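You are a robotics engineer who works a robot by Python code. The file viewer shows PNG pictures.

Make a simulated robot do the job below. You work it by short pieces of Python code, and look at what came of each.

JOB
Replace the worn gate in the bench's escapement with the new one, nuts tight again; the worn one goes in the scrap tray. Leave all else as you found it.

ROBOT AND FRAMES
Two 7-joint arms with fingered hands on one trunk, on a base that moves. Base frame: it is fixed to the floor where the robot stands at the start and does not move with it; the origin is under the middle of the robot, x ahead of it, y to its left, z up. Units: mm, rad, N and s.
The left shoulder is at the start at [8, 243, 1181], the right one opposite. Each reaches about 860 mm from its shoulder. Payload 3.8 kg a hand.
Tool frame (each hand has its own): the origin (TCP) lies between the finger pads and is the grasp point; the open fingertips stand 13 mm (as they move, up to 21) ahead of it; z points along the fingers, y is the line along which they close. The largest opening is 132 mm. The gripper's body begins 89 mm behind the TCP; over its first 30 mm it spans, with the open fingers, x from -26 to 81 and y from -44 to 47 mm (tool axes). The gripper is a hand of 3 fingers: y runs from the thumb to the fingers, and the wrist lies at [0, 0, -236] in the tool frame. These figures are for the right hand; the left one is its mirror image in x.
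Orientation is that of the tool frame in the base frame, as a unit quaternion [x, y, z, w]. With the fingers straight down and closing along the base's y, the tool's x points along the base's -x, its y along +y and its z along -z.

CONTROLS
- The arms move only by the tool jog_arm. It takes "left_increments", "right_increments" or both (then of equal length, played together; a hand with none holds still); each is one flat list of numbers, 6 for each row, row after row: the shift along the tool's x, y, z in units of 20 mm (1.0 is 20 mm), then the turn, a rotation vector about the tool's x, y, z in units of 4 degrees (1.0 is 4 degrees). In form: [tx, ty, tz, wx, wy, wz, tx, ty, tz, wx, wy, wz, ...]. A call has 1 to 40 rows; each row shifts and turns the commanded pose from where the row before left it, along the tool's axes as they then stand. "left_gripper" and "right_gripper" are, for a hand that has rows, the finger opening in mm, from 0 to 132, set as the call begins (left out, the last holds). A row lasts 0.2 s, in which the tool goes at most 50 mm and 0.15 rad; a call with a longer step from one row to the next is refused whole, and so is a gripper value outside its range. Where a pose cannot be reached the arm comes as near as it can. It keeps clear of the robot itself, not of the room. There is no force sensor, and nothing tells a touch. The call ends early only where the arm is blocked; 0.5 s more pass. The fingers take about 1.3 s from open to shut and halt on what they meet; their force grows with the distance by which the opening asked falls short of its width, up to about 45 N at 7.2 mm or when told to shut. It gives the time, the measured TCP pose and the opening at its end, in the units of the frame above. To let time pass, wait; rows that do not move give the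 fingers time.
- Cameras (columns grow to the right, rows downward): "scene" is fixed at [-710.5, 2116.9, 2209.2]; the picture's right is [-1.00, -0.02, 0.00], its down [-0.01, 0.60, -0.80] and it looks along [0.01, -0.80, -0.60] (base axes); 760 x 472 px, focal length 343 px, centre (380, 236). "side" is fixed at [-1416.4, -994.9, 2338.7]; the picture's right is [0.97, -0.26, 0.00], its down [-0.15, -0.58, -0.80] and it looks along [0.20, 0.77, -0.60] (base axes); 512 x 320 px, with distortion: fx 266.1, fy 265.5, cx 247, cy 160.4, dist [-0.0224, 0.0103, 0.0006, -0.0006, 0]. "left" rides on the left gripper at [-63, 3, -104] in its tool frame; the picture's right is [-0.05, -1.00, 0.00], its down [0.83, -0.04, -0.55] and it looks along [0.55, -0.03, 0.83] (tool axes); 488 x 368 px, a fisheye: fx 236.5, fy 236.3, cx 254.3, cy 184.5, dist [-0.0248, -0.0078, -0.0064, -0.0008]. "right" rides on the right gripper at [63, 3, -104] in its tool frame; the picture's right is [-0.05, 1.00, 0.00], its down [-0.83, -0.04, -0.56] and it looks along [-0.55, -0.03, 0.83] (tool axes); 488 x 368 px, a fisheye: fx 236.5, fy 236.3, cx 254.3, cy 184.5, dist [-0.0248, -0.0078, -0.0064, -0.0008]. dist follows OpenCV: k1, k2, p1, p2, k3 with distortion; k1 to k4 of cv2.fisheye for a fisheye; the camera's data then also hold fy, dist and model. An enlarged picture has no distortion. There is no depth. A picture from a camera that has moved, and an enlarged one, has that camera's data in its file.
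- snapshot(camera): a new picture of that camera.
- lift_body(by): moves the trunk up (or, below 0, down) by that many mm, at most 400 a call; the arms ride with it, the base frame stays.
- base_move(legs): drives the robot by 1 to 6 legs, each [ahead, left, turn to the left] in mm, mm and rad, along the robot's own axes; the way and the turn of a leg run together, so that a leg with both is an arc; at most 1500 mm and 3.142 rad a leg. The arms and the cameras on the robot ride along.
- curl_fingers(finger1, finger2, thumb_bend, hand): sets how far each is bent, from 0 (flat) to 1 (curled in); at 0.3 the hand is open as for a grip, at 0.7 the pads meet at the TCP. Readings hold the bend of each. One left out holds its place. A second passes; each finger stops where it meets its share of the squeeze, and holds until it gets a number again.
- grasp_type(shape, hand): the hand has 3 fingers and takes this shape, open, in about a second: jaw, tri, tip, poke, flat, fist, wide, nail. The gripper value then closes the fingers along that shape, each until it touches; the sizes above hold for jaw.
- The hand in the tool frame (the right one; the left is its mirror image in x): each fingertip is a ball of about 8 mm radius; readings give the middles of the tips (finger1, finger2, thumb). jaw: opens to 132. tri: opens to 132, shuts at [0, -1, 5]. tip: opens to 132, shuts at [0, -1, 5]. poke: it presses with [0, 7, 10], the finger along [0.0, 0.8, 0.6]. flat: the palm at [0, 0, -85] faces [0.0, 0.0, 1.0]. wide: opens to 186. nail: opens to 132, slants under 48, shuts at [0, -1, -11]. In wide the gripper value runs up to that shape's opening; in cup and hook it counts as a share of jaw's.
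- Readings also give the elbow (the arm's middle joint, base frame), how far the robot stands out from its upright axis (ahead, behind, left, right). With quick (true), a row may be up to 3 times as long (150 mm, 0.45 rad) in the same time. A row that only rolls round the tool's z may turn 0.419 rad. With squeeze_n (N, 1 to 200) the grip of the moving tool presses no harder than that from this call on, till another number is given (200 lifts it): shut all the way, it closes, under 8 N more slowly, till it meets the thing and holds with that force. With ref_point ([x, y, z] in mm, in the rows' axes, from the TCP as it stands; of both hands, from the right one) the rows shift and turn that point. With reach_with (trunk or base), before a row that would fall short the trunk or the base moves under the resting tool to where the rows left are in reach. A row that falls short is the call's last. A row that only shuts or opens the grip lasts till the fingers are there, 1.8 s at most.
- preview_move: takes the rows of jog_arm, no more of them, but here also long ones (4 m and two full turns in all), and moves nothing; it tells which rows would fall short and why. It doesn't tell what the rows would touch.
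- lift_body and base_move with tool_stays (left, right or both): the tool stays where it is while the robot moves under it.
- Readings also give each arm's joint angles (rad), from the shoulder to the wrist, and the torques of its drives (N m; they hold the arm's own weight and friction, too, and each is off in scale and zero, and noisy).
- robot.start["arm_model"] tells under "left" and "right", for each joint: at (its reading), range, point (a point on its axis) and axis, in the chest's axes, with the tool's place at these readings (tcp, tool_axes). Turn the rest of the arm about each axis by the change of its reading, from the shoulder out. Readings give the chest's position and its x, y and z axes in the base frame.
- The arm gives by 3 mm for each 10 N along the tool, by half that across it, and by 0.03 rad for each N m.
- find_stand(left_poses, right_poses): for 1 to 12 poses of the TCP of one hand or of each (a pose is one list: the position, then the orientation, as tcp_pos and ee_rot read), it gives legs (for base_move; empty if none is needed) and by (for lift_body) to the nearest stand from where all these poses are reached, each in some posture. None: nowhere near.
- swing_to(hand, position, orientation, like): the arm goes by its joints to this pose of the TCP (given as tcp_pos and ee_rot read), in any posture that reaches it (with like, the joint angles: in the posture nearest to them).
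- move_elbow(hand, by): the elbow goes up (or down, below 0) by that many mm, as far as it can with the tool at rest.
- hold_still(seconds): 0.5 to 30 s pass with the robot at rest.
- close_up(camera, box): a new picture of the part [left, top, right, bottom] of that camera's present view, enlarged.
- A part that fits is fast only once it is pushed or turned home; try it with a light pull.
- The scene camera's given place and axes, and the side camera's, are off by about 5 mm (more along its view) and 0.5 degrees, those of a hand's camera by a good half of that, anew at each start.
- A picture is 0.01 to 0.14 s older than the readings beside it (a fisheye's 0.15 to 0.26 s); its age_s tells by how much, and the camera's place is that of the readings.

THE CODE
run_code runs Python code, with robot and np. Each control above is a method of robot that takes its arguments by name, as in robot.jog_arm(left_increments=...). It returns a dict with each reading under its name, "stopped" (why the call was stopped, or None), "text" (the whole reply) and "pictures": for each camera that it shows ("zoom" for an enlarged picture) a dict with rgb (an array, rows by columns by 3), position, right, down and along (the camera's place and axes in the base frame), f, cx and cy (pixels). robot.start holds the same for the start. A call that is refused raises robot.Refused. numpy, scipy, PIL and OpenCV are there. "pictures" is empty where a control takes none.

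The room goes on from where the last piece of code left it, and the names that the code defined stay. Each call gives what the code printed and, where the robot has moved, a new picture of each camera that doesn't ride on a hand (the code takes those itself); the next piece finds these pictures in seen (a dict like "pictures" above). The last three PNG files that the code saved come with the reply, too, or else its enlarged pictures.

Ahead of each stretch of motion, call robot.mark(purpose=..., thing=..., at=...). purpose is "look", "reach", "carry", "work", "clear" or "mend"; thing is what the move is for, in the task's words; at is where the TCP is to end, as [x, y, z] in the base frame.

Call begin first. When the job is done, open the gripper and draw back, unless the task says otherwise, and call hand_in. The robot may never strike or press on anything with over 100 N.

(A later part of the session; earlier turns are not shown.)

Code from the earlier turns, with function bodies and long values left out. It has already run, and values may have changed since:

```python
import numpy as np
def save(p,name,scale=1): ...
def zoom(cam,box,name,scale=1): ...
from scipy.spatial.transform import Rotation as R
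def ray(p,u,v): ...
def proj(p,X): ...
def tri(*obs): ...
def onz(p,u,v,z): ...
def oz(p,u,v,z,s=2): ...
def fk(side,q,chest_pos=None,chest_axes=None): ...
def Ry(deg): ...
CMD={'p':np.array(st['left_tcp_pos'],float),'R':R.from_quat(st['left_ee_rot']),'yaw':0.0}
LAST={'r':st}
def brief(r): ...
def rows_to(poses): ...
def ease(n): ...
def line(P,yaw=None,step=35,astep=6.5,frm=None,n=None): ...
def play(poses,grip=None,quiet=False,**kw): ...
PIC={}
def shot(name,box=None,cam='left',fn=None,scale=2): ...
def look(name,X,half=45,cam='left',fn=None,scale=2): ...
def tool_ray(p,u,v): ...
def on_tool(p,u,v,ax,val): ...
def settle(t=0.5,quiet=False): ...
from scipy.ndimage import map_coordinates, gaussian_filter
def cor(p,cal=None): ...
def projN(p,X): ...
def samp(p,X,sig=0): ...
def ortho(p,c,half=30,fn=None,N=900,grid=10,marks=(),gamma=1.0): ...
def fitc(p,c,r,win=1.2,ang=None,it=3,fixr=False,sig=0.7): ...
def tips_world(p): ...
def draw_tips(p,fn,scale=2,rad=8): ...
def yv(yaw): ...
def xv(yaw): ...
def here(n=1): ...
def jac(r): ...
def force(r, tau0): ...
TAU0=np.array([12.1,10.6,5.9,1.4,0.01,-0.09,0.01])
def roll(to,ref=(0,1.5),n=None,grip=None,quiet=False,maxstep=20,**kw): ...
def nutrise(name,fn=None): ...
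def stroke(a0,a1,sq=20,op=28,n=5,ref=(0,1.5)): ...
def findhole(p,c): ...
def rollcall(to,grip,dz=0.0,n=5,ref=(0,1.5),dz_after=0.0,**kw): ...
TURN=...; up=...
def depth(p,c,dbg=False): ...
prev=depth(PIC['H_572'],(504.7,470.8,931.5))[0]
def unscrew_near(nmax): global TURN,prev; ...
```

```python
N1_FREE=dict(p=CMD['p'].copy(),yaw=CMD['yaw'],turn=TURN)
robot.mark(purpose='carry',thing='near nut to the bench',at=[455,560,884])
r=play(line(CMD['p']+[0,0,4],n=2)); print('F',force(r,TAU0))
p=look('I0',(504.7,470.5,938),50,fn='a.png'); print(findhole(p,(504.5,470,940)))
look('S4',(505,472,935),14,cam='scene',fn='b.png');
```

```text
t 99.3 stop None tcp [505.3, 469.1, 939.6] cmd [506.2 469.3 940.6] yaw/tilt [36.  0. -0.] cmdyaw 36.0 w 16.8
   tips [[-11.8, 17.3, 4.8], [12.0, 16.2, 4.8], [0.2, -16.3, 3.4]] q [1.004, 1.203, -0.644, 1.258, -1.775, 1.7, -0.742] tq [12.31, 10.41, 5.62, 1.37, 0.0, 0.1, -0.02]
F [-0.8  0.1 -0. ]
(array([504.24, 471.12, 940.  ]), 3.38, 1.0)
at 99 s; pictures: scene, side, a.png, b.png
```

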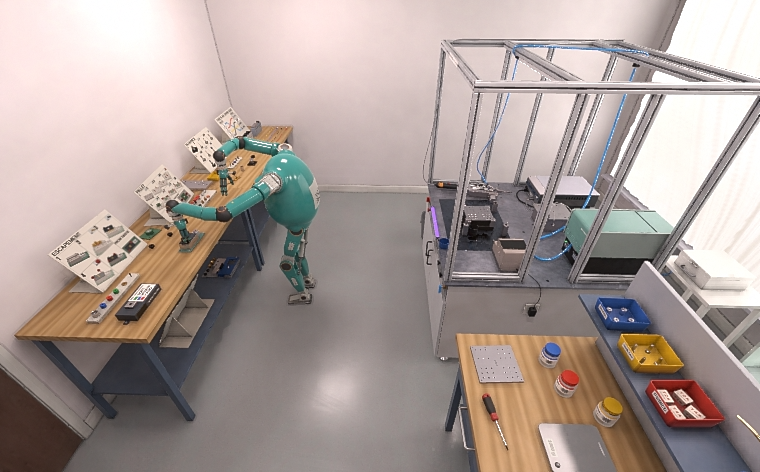

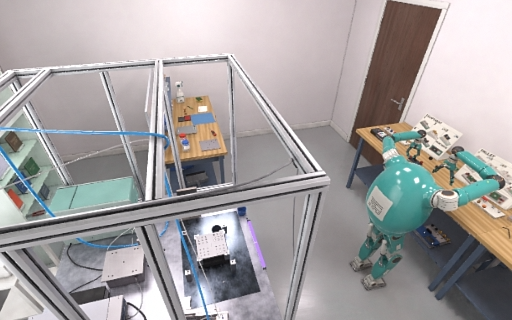

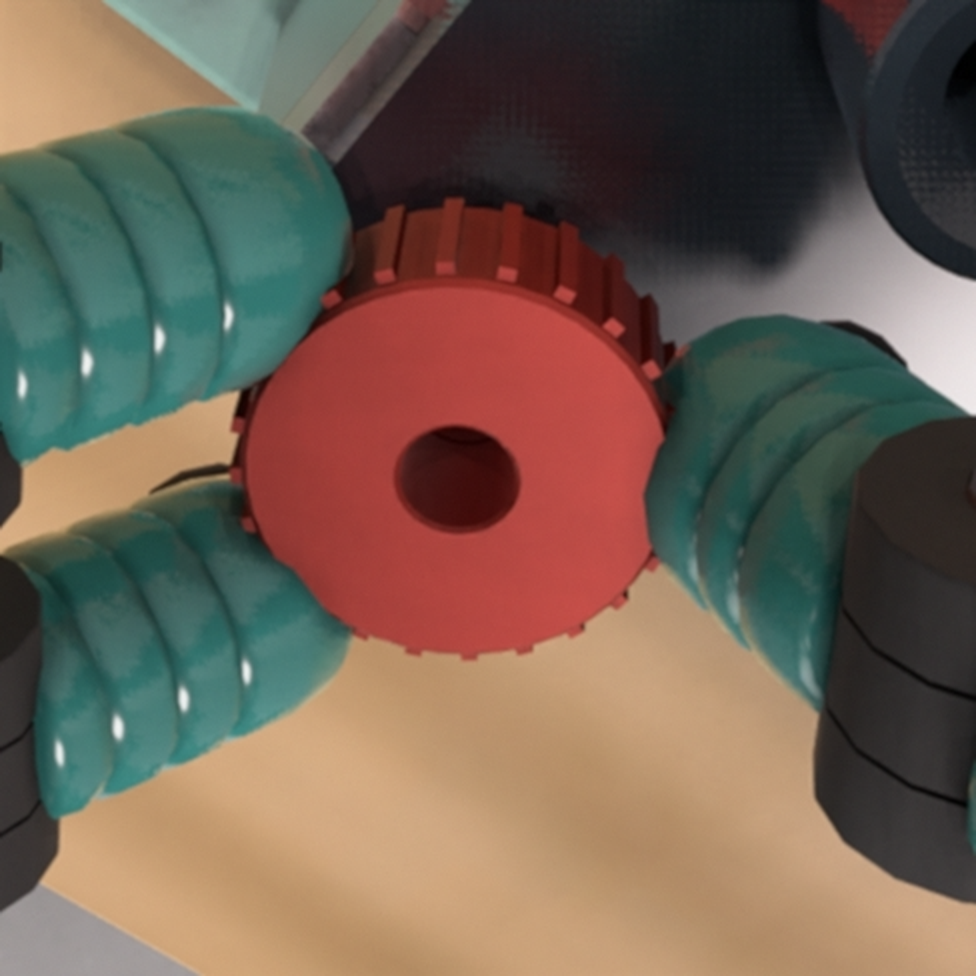

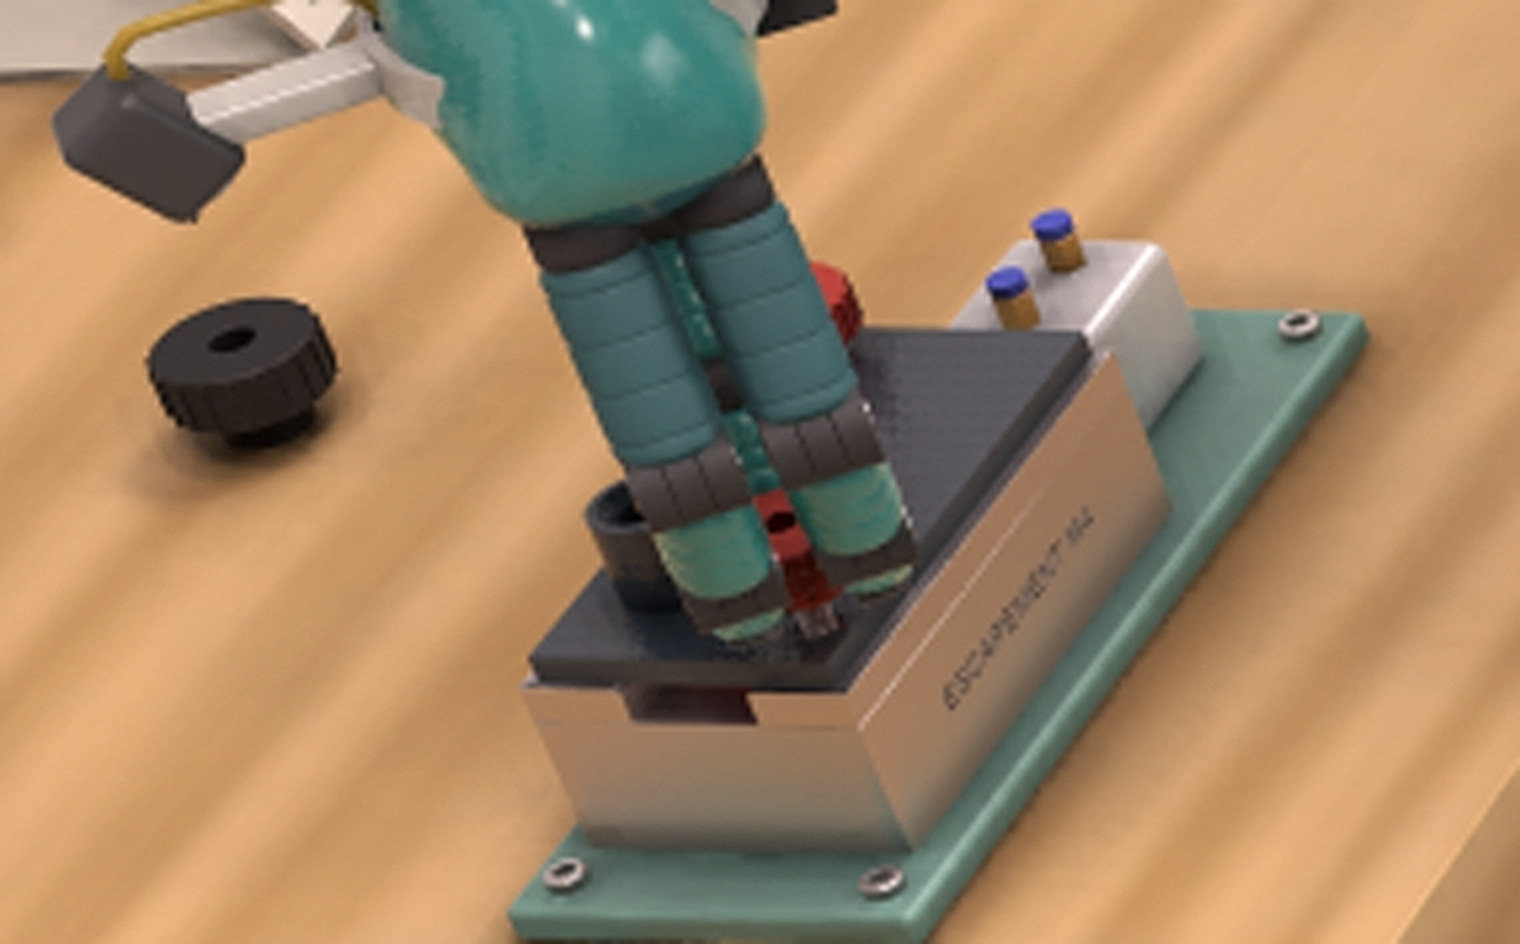

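```python
S5=look('S5',(510,480,895),14,cam='scene',fn='a.png')
def nos(p): return {k:v for k,v in p.items() if k!='rot'}
# offset of the scene camera from known points (zoom S2)
S2=nos(PIC['S2'])
for nm,uv,X in [('near',(792,558),(504.7,470.6,930)),('far',(776,298),(546.7,388.6,930)),('boss',(641,506),(537.6,458.6,933.5)),('screw',(880,879),(495.5,494.6,874.3)),('screw2',(563,871),(555.5,494,874.3))]:
    print(nm,np.array(uv)-proj(S2,X)*2)
ortho(PIC['B1'],(520,480,871),50,'b.png',gamma=0.8)
```

```text
near [19.561 69.198]
far [20.452 64.094]
boss [15.323 71.457]
screw [19.976 84.789]
screw2 [ 9.971 82.194]
at 99 s; pictures: a.png, b.png
```

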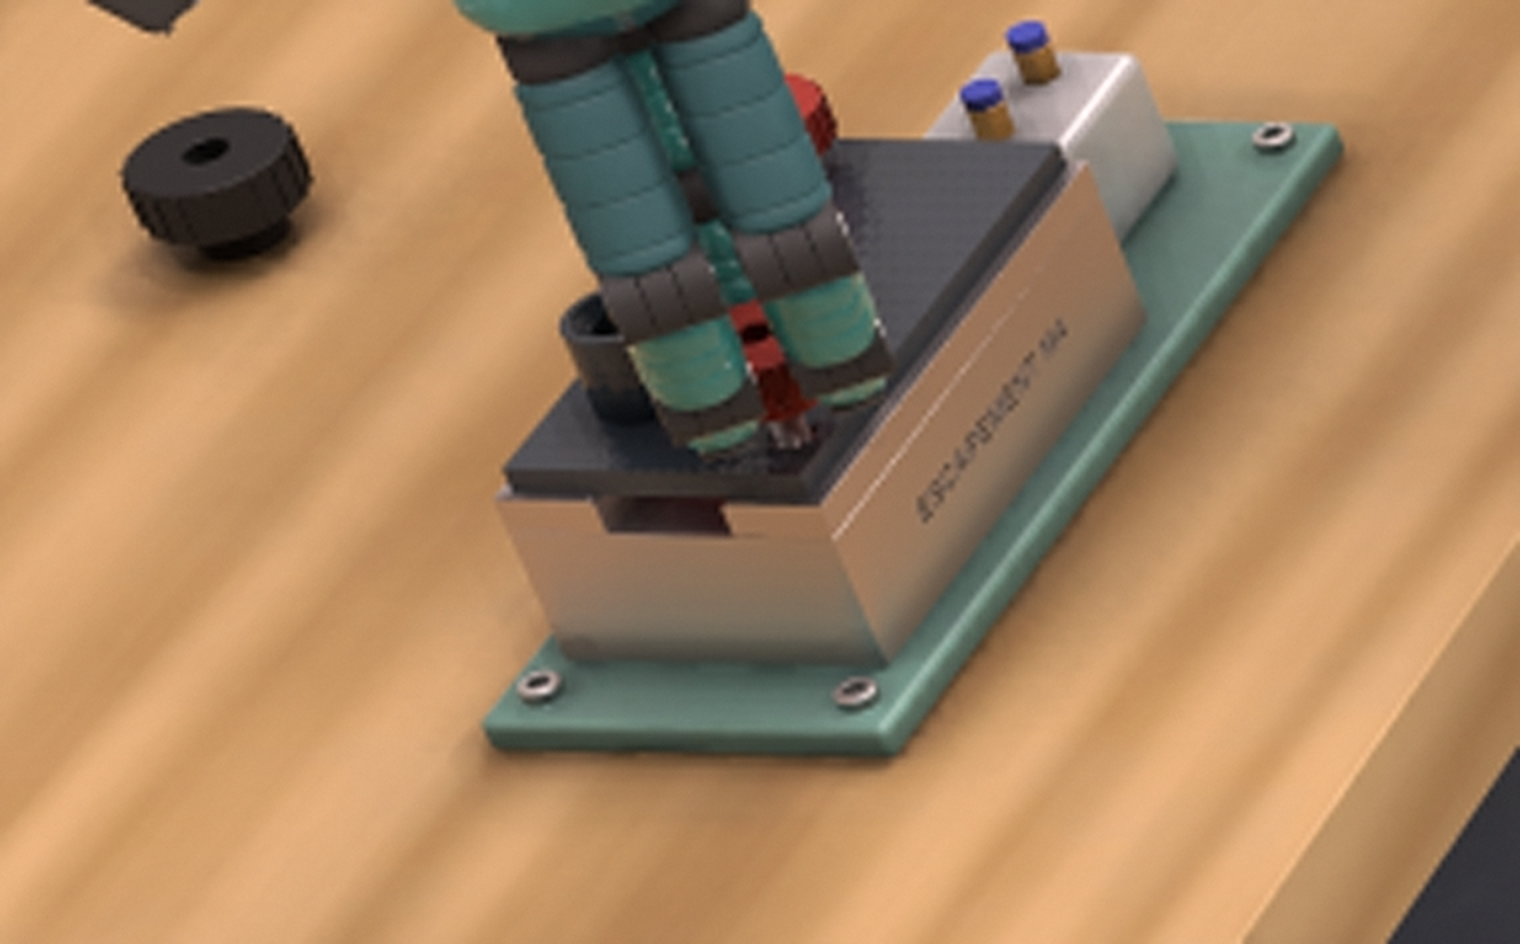

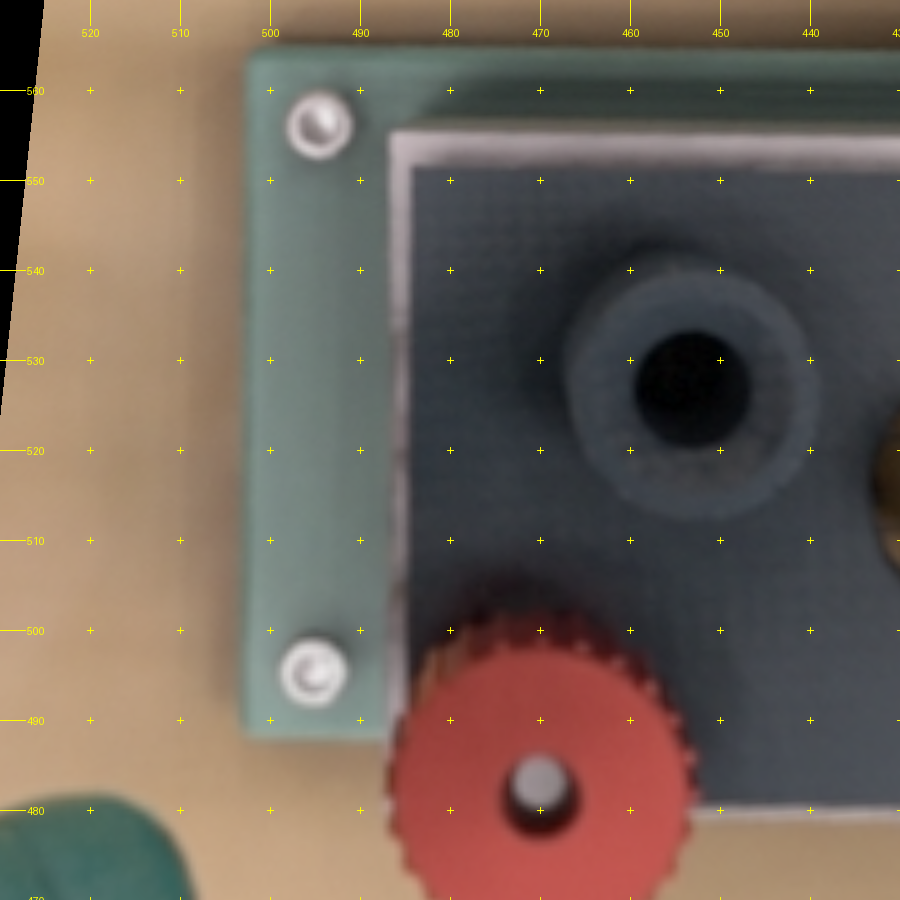

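```python
def curve(pts,yaw=None,step=28,astep=6.5,rad=25,ywin=(0.1,0.9),nmin=3):
    P=[CMD['p'].copy()]+[np.array(p,float) for p in pts]; y0=CMD['yaw']; yaw=y0 if yaw is None else yaw
    D=[P[0]]
    for i in range(1,len(P)-1):
        a,b,c=P[i-1],P[i],P[i+1]; la,lc=np.linalg.norm(a-b),np.linalg.norm(c-b)
        rr=rad[i-1] if hasattr(rad,'__len__') else rad
        ra=min(rr,la*(0.5 if i>1 else 1)); rc=min(rr,lc*(0.5 if i<len(P)-2 else 1))
        s,e=b+(a-b)/la*ra,b+(c-b)/lc*rc
        D+=[(1-t)**2*s+2*t*(1-t)*b+t*t*e for t in np.linspace(0,1,15)]
    D.append(P[-1]); D=np.array(D); L=np.r_[0,np.cumsum(np.linalg.norm(np.diff(D,axis=0),axis=1))]
    n=int(max(nmin,np.ceil(L[-1]/step*1.2),np.ceil(abs(yaw-y0)/astep/(ywin[1]-ywin[0]))))
    while True:
        t=np.arange(1,n+1)/n; s=(0.25*t+0.75*(1-np.cos(np.pi*t))/2)*L[-1]
        u=np.clip((t-ywin[0])/(ywin[1]-ywin[0]),0,1); ys=y0+(yaw-y0)*(0.7*u+0.3*(1-np.cos(np.pi*u))/2)
        if np.diff(np.r_[0,s]).max()<48 and np.abs(np.diff(np.r_[y0,ys])).max()<8.4: break
        n+=1
    return [(np.array([np.interp(si,L,D[:,k]) for k in range(3)]),float(yi)) for si,yi in zip(s,ys)]
path=curve([(506.2,469.3,958),(462,556,935),(462,556,884)],yaw=-10,rad=[12,30])
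print(len(path)); 
r=play(path); print('F',force(r,TAU0))
look('S6',(462,556,880),14,cam='scene',fn='a.png'); look('J0',(462,556,880),70,fn='b.png');
```

```text
9
t 101.5 stop None tcp [461.3, 556.1, 882.8] cmd [462. 556. 884.] yaw/tilt [-9.76  0.02 -0.23] cmdyaw -10.0 w 16.8
   tips [[-11.8, 17.3, 4.8], [12.0, 16.2, 4.8], [0.2, -16.3, 3.4]] q [0.817, 1.316, -0.654, 1.182, -1.7, 1.52, -1.747] tq [9.82, 12.61, 5.74, 0.85, -0.06, -0.18, -0.01]
F [ 0.1  0.7 -1.3]
at 101 s; pictures: scene, side, a.png, b.png
```

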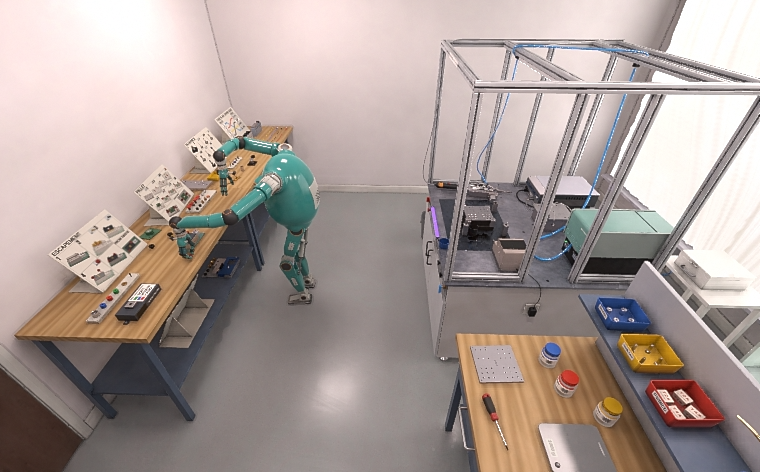

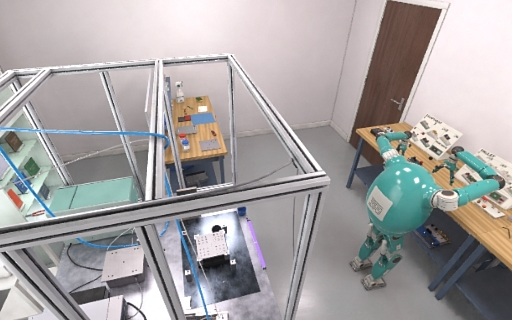

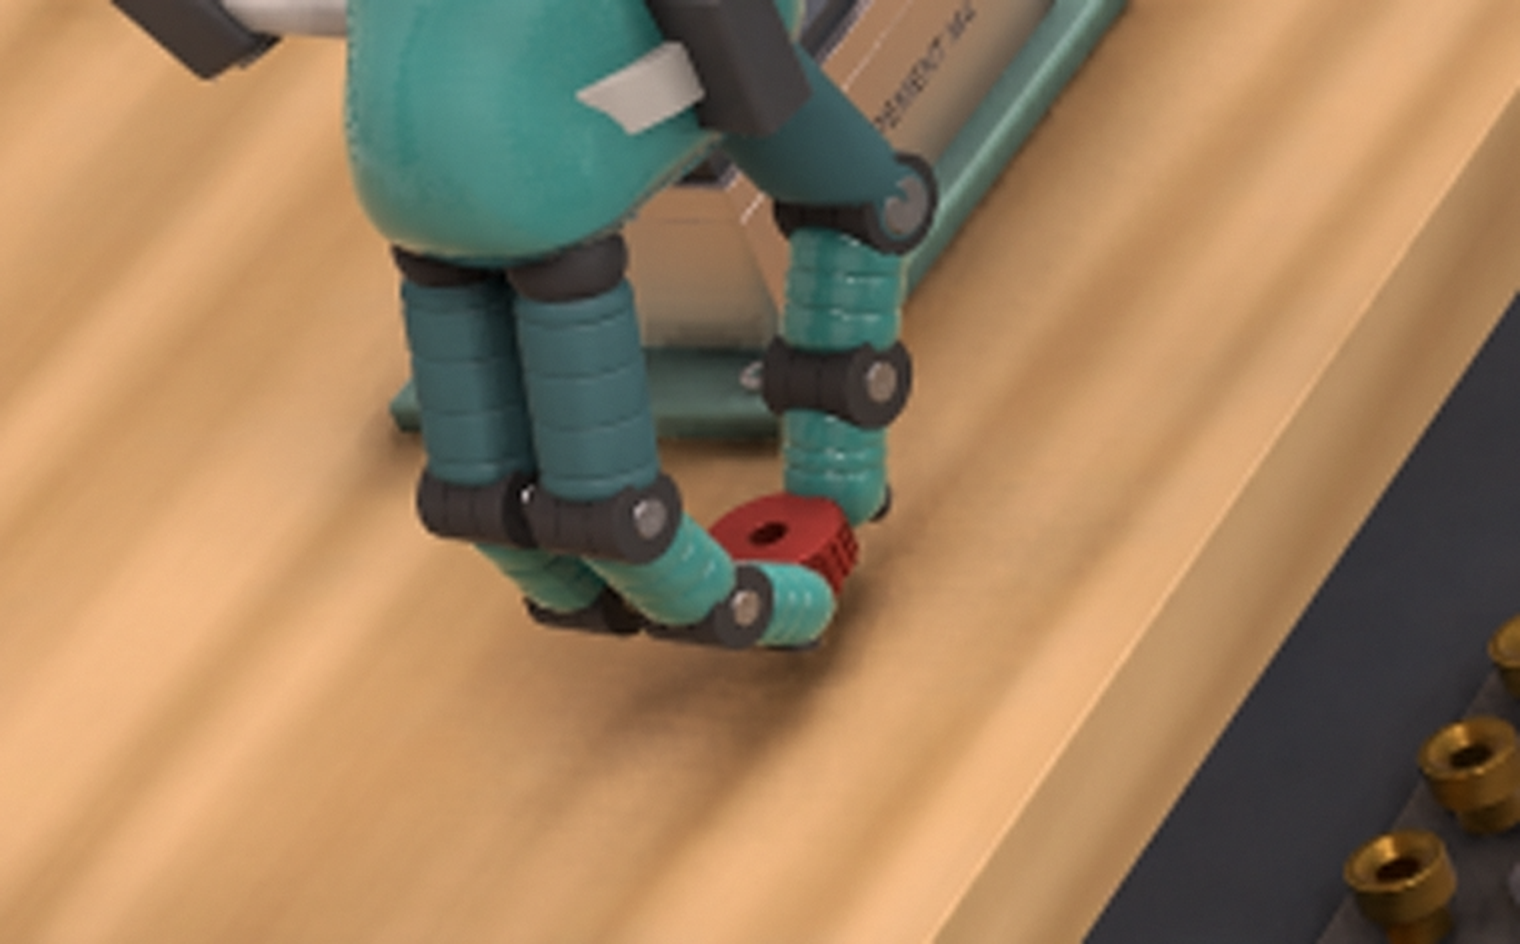

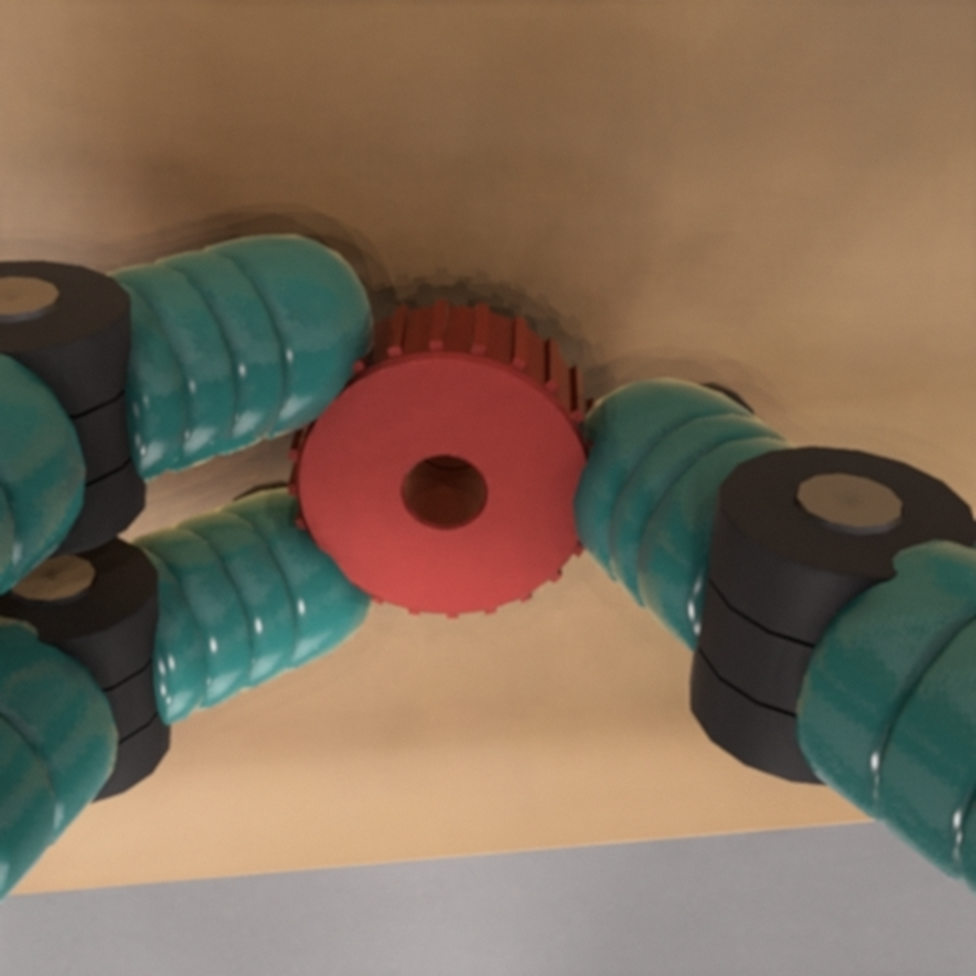

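```python
t0=np.array(LAST['r']['left_joint torques'])
r=play(line(CMD['p']+[0,0,-3],n=1)); print('F',force(r,t0))
```

```text
t 102.1 stop None tcp [460.8, 555.4, 881.3] cmd [462. 556. 881.] yaw/tilt [-9.76  0.02 -0.23] cmdyaw -10.0 w 16.8
   tips [[-11.8, 17.3, 4.8], [12.0, 16.2, 4.8], [0.2, -16.3, 3.4]] q [0.813, 1.312, -0.654, 1.18, -1.702, 1.517, -1.747] tq [9.88, 13.09, 5.82, 1.1, -0.02, -0.15, 0.04]
F [-0.2 -0.2  0.5]
at 102 s; pictures: scene, side
```

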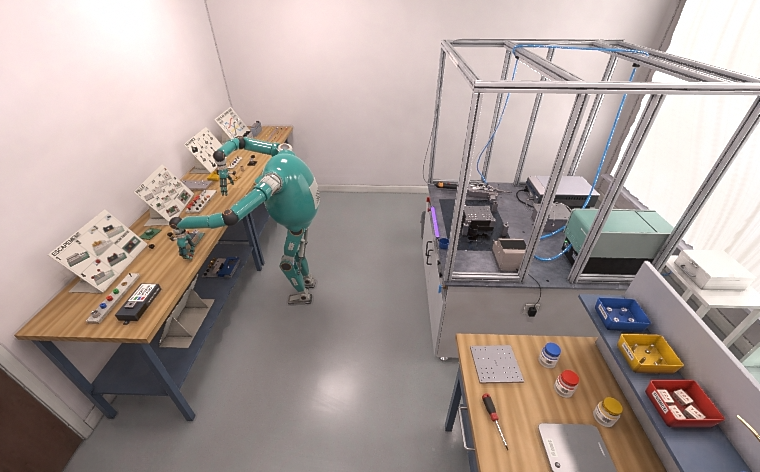

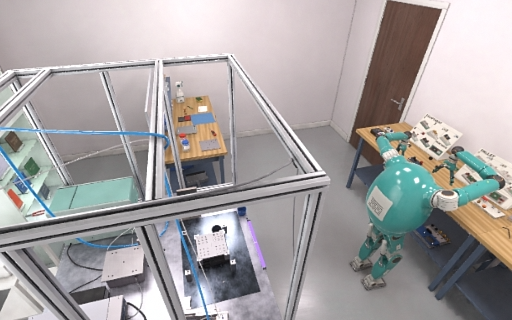

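```python
r=play(line(CMD['p']+[0,0,-2],n=1)); print('F',force(r,t0))
look('J1',(462,556,880),70,fn='b.png');
```

```text
t 102.7 stop None tcp [463.0, 554.5, 878.4] cmd [462. 556. 879.] yaw/tilt [-9.76  0.02 -0.23] cmdyaw -10.0 w 16.8
   tips [[-11.8, 17.3, 4.8], [12.0, 16.2, 4.8], [0.2, -16.3, 3.4]] q [0.812, 1.311, -0.656, 1.176, -1.703, 1.511, -1.747] tq [9.94, 13.31, 5.91, 1.09, 0.01, -0.07, 0.02]
F [-0.5 -0.3  1. ]
at 103 s; pictures: scene, side, b.png
```

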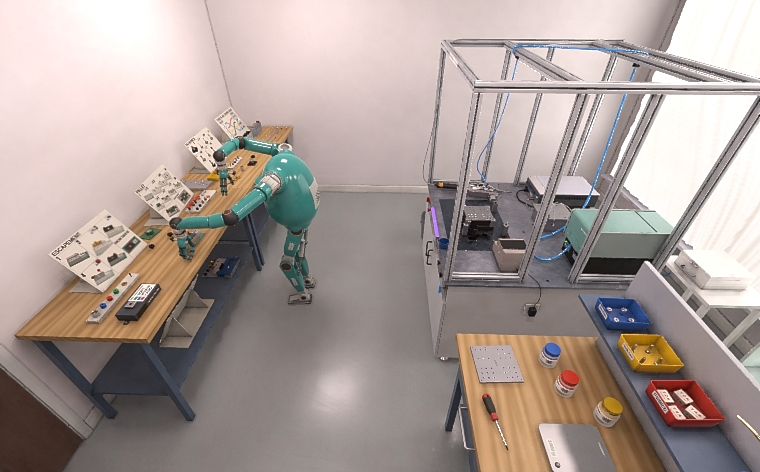

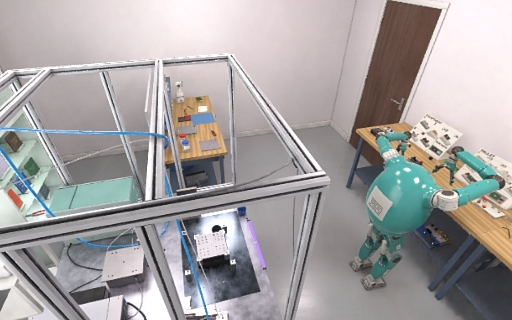

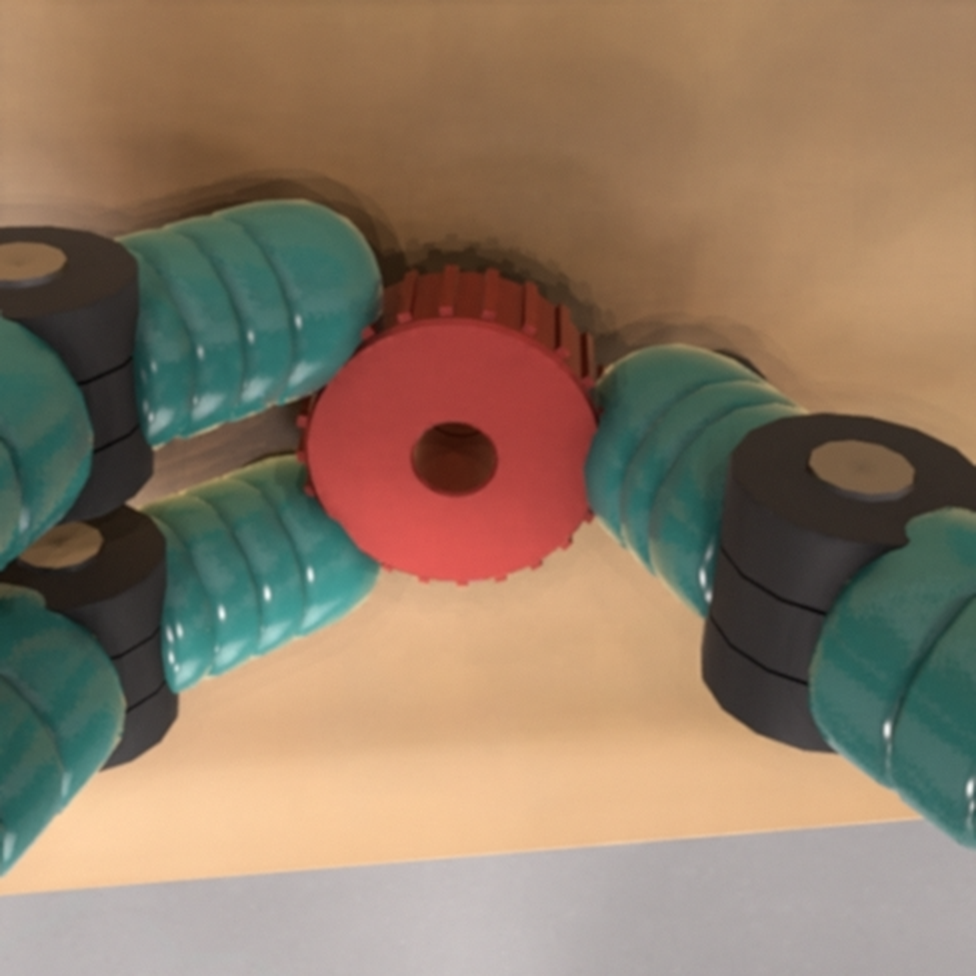

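```python
J1=cor(PIC['J1']); Bf=cor(PIC['Bf']); Af=cor(PIC['Af']); At=cor(PIC['At'])
for z in (858,861,864,867):
    print(z,'J1',oz(J1,20,891,z),oz(J1,880,822,z),'Bf',oz(Bf,320,452,z),oz(Bf,700,469,z),'Af',oz(Af,20,285,z),oz(At,900,254,z))
S5=nos(PIC['S5']); off=np.array([18,69.])
def zfrom(p,uv,xy):
    zs=np.arange(840,950,0.1); e=[np.linalg.norm(proj(p,(xy[0],xy[1],z))*2+off-uv) for z in zs]; return zs[np.argmin(e)].round(1),round(min(e),1)
print('plate bottom',zfrom(S5,(895,757),(487.8,502.5)),zfrom(S5,(494,751),(564,502)),'block top',zfrom(S5,(823,503),(495.5,485)),'cover top',zfrom(S5,(803,476),(497.6,482.5)),zfrom(S5,(505,468),(553.7,482.5)))
look('S7',(462,556,880),14,cam='scene',fn='a.png');
```

```text
858 J1 [400.1 616.2 858. ] [399.2 519.5 858. ] Bf [396.2 508.3 858. ] [395.6 412.4 858. ] Af [397.9 751.5 858. ] [394.3 182.4 858. ]
861 J1 [403.1 614.5 861. ] [402.2 520.1 861. ] Bf [398.5 507.9 861. ] [397.8 413.2 861. ] Af [399.3 748.2 861. ] [395.7 185.7 861. ]
864 J1 [406.1 612.9 864. ] [405.2 520.8 864. ] Bf [400.7 507.5 864. ] [400.1 414.1 864. ] Af [400.6 744.9 864. ] [397.1 189.  864. ]
867 J1 [409.1 611.2 867. ] [408.2 521.5 867. ] Bf [403. 507. 867.] [402.4 414.9 867. ] Af [402.  741.6 867. ] [398.5 192.2 867. ]
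plate bottom (np.float64(860.5), np.float64(2.3)) (np.float64(861.6), np.float64(12.2)) block top (np.float64(908.1), np.float64(7.3)) cover top (np.float64(913.3), np.float64(0.8)) (np.float64(915.0), np.float64(4.2))
at 103 s; pictures: a.png
```

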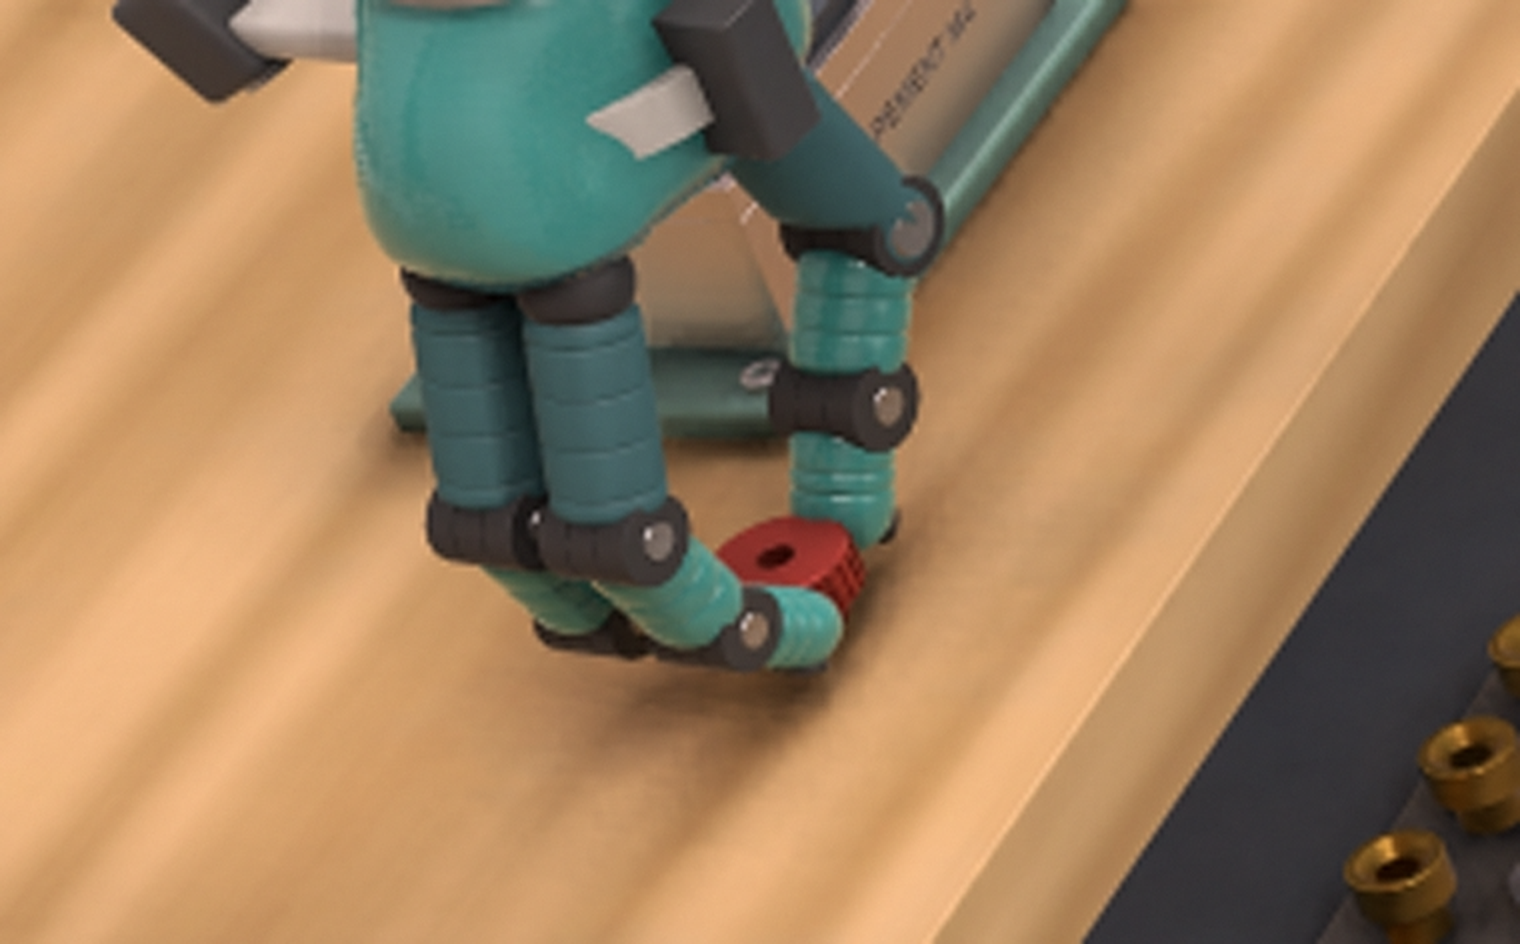

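```python
r=play(line(CMD['p']+[0,0,-3],n=1)); print('F',force(r,t0))
```

```text
t 103.2 stop None tcp [460.9, 556.2, 875.6] cmd [462. 556. 876.] yaw/tilt [-9.76  0.02 -0.23] cmdyaw -10.0 w 17.1
   tips [[-11.9, 16.0, 5.0], [12.0, 16.2, 4.8], [0.4, -17.0, 4.1]] q [0.808, 1.307, -0.658, 1.175, -1.705, 1.506, -1.749] tq [9.56, 13.05, 5.46, 1.34, 0.0, -0.14, 0.03]
F [-0.2 -0.3 -0.4]
at 103 s; pictures: scene, side
```

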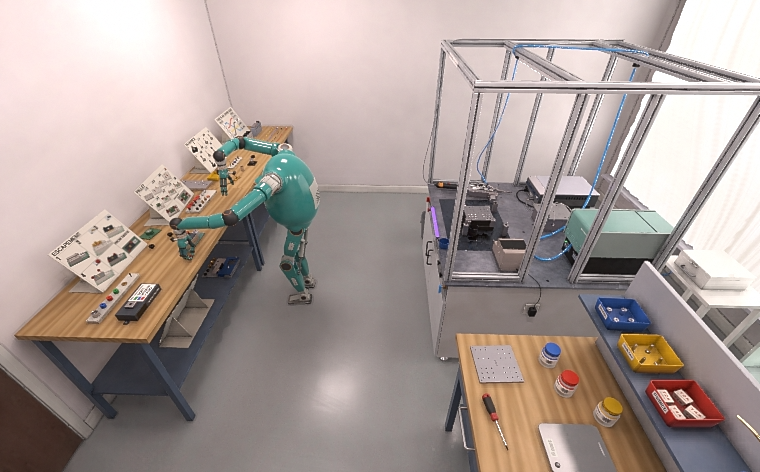

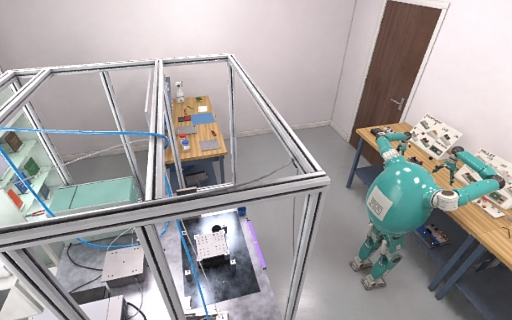

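```python
r=play(line(CMD['p']+[0,0,-1.2],n=1)); print('F',force(r,t0))
look('J2',(462,556,876),70,fn='b.png');
```

```text
t 103.5 stop None tcp [460.8, 556.2, 875.5] cmd [462.  556.  874.8] yaw/tilt [-9.76  0.02 -0.23] cmdyaw -10.0 w 17.1
   tips [[-11.9, 16.0, 5.0], [12.0, 16.2, 4.8], [0.4, -17.0, 4.1]] q [0.808, 1.307, -0.658, 1.175, -1.705, 1.506, -1.749] tq [8.91, 12.26, 5.19, 1.18, -0.04, -0.23, 0.03]
F [ 0.2 -0.1 -2. ]
at 104 s; pictures: scene, side, b.png
```

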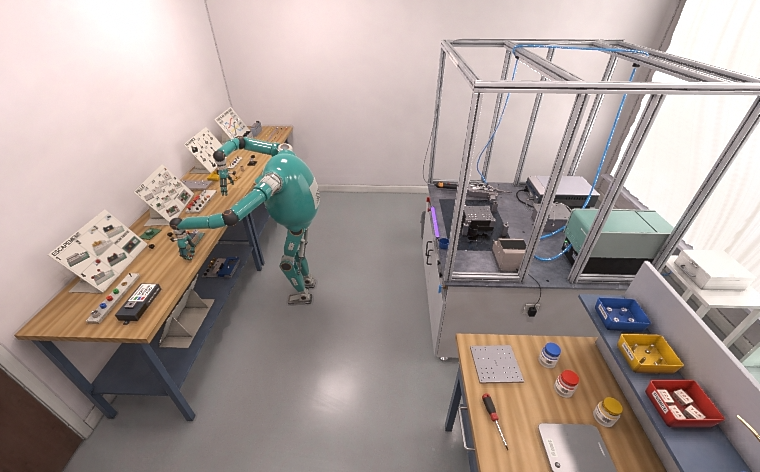

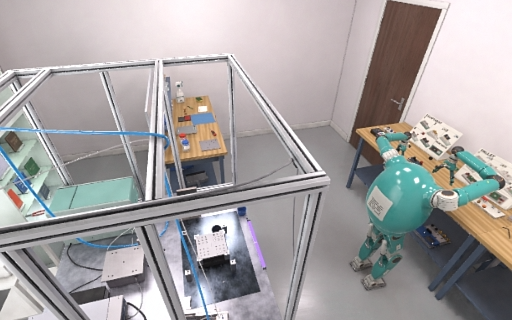

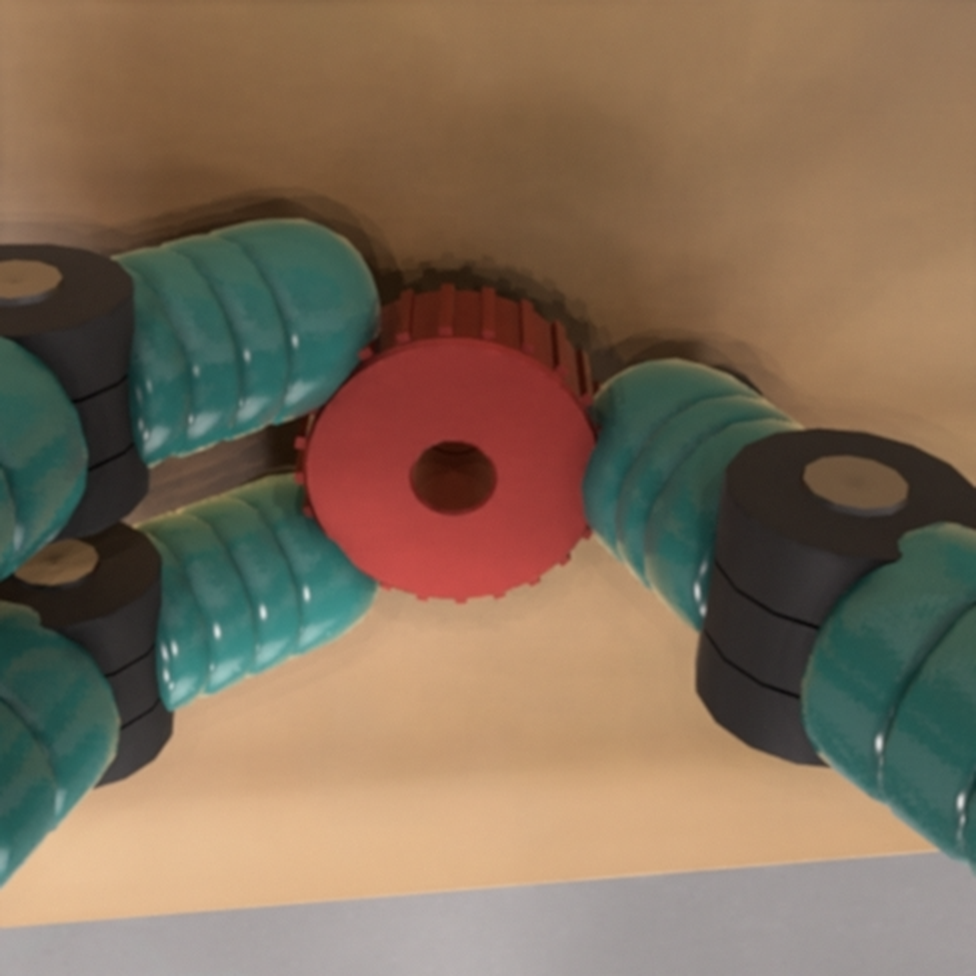

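```python
robot.mark(purpose='clear',thing='near nut',at=[462,556,920])
r=play(here(),grip=33)
p=look('J3',(462,556,876),60,fn='b.png'); h=findhole(p,(461.5,557.5,875.5)); print(h)
NUT1=dict(cmd=CMD['p']+1.5*yv(CMD['yaw']),seen=h[0])
N2=np.array([547.4,388.4,930.8])
def at(N,yaw,ref=1.5): return (np.array(N,float)-ref*yv(yaw),yaw)
print(robot.preview_move(left_increments=rows_to([((462,556,960),-10),at(N2+[0,0,30],-60),at(N2,-60),at(N2,-70),at(N2,-80),at(N2,-90),at(N2,-100),at(N2,-110)]))['text'])
print(robot.preview_move(left_increments=rows_to([((462,556,960),-10),at(N2+[0,0,30],0),at(N2,60),at(N2,120),at(N2,180),at(N2,200),at(N2,220),at(N2,230),at(N2,240),at(N2,250)]))['text'])
```

```text
t 105.0 stop None tcp [461.0, 555.1, 874.1] cmd [462.  556.  874.8] yaw/tilt [-10.33   0.01  -0.11] cmdyaw -10.0 w 29.6
   tips [[-12.2, 20.0, 3.6], [11.3, 19.9, 3.7], [-0.1, -19.5, 1.9]] q [0.806, 1.307, -0.658, 1.176, -1.705, 1.503, -1.756] tq [10.04, 13.15, 5.74, 0.87, 0.02, -0.09, 0.0]
(array([459.69, 557.87, 875.5 ]), 3.38, 1.0)
left hand would fall short: row 8 (row 8: joint 7 at its end (1 is at the shoulder); short by 1.0 mm and 0.122 rad; another posture of the arm reaches the last pose; with reach_with the robot looks for a place from which the rows are in reach)
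left fingertips at the last pose, as now bent (base frame): [[560.0, 371.0, 926.0], [568.0, 394.0, 926.0], [526.0, 396.0, 928.0]]
every row is in reach
left fingertips at the last pose, as now bent (base frame): [[560.0, 371.0, 926.0], [568.0, 393.0, 926.0], [526.0, 396.0, 928.0]]
at 105 s; pictures: scene, side, b.png
```

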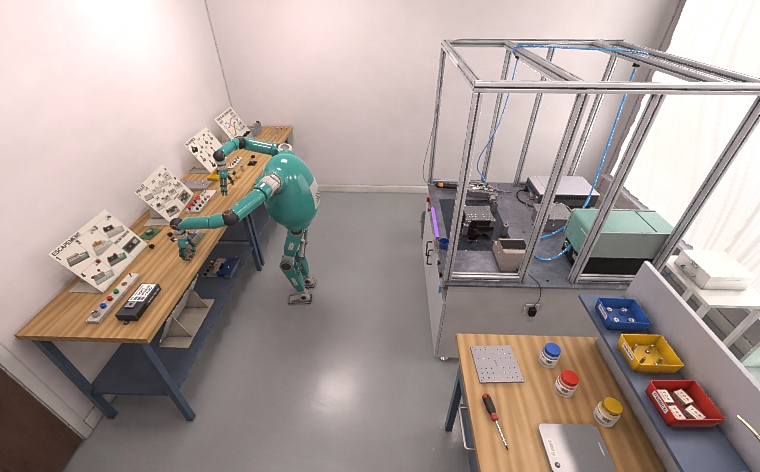

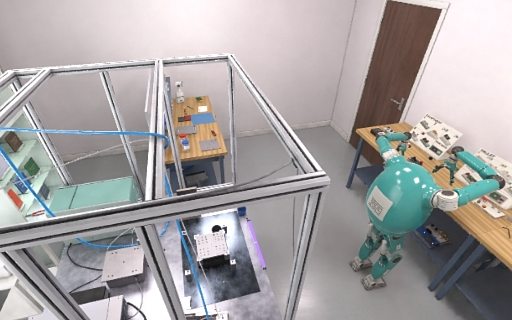

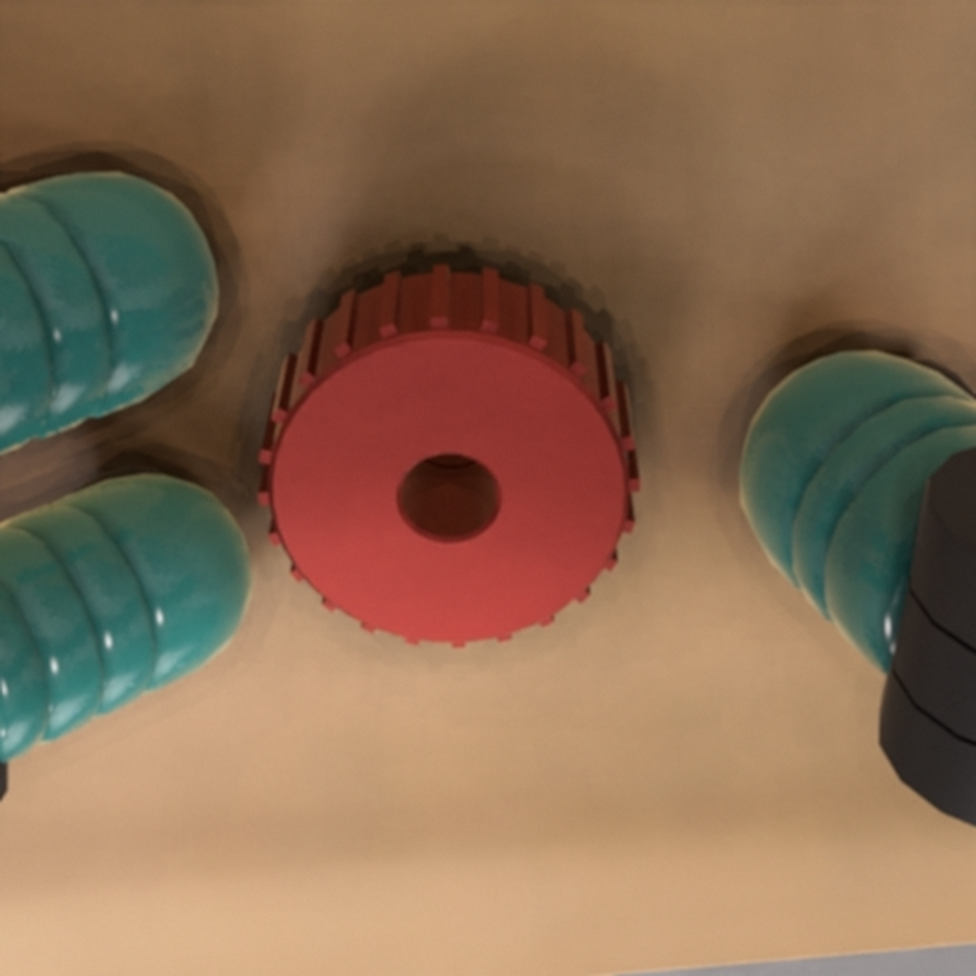

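```python
def on_toolc(p,u,v,ax,val): return on_tool(cor(p),u,v,ax,val)
print('grip: finger DIP',on_toolc(PIC['J2'],12/2,281/2,0,-22.5),'thumb DIP',on_toolc(PIC['J2'],855/2,483/2,0,-11),'f tip',on_toolc(PIC['J2'],282/2,318/2,0,-12),'t tip',on_toolc(PIC['J2'],680/2,458/2,0,0))
print('w38: finger DIP',on_toolc(PIC['C1'],44/2,684/2,0,-22.5),'thumb DIP',on_toolc(PIC['C1'],834/2,832/2,0,-11),'f tip',on_toolc(PIC['C1'],238/2,706/2,0,-12),'t tip',on_toolc(PIC['C1'],706/2,812/2,0,0))
robot.mark(purpose='reach',thing='far nut of the escapement',at=[546,388,931])
P2,_=at(N2,-85)
path=curve([(462,556,935),(490,510,972),(P2[0],P2[1],972),(P2[0],P2[1],948)],yaw=-85,rad=[35,40,20],ywin=(0.15,0.95))
print(len(path),[ (p.round(0).tolist(),round(y)) for p,y in path])
```

```text
grip: finger DIP [-22.5  29.9 -15.3] thumb DIP [-11.  -25.3 -15.8] f tip [-12.   15.5   3.6] t tip [  0.  -17.    5.9]
w38: finger DIP [-22.5  36.5 -17.8] thumb DIP [-11.  -35.4 -17. ] f tip [-12.   24.4   2.1] t tip [  0.  -28.8   5.1]
15 [([462.0, 556.0, 881.0], -10), ([462.0, 556.0, 892.0], -10), ([462.0, 556.0, 907.0], -13), ([464.0, 552.0, 926.0], -19), ([470.0, 543.0, 944.0], -25), ([480.0, 527.0, 958.0], -31), ([491.0, 506.0, 967.0], -38), ([502.0, 484.0, 972.0], -46), ([513.0, 461.0, 972.0], -53), ([522.0, 439.0, 972.0], -60), ([531.0, 420.0, 972.0], -67), ([539.0, 403.0, 972.0], -73), ([544.0, 391.0, 965.0], -79), ([546.0, 388.0, 955.0], -84), ([546.0, 388.0, 948.0], -85)]
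at 105 s; pictures: none, as the robot has not moved
```

```python
r=play(path); TAU2=np.array(r['left_joint torques'])
p=look('K0',(547,388.5,930),55,fn='b.png'); h=findhole(p,(546.7,388.5,930)); print(h,depth(p,h[0])[0])
print('in tool',R.from_quat(p['rot']).inv().apply(h[0]-p['tcp']).round(2))
shot('K1',fn='a.png');
```

```text
t 108.4 stop None tcp [545.2, 389.0, 947.2] cmd [545.9 388.3 948. ] yaw/tilt [-85.06  -0.23   0.25] cmdyaw -85.0 w 33.5
   tips [[-11.9, 25.5, 5.4], [11.7, 25.1, 5.4], [-0.1, -26.0, 3.6]] q [1.175, 1.059, -0.785, 1.218, -1.785, 1.707, -2.712] tq [13.44, 9.16, 5.87, 1.61, 0.05, -0.18, 0.05]
(array([547.87, 386.38, 930.  ]), 3.29, 0.71) 3.5
in tool [-2.91  2.36 17.2 ]
at 108 s; pictures: scene, side, b.png, a.png
```

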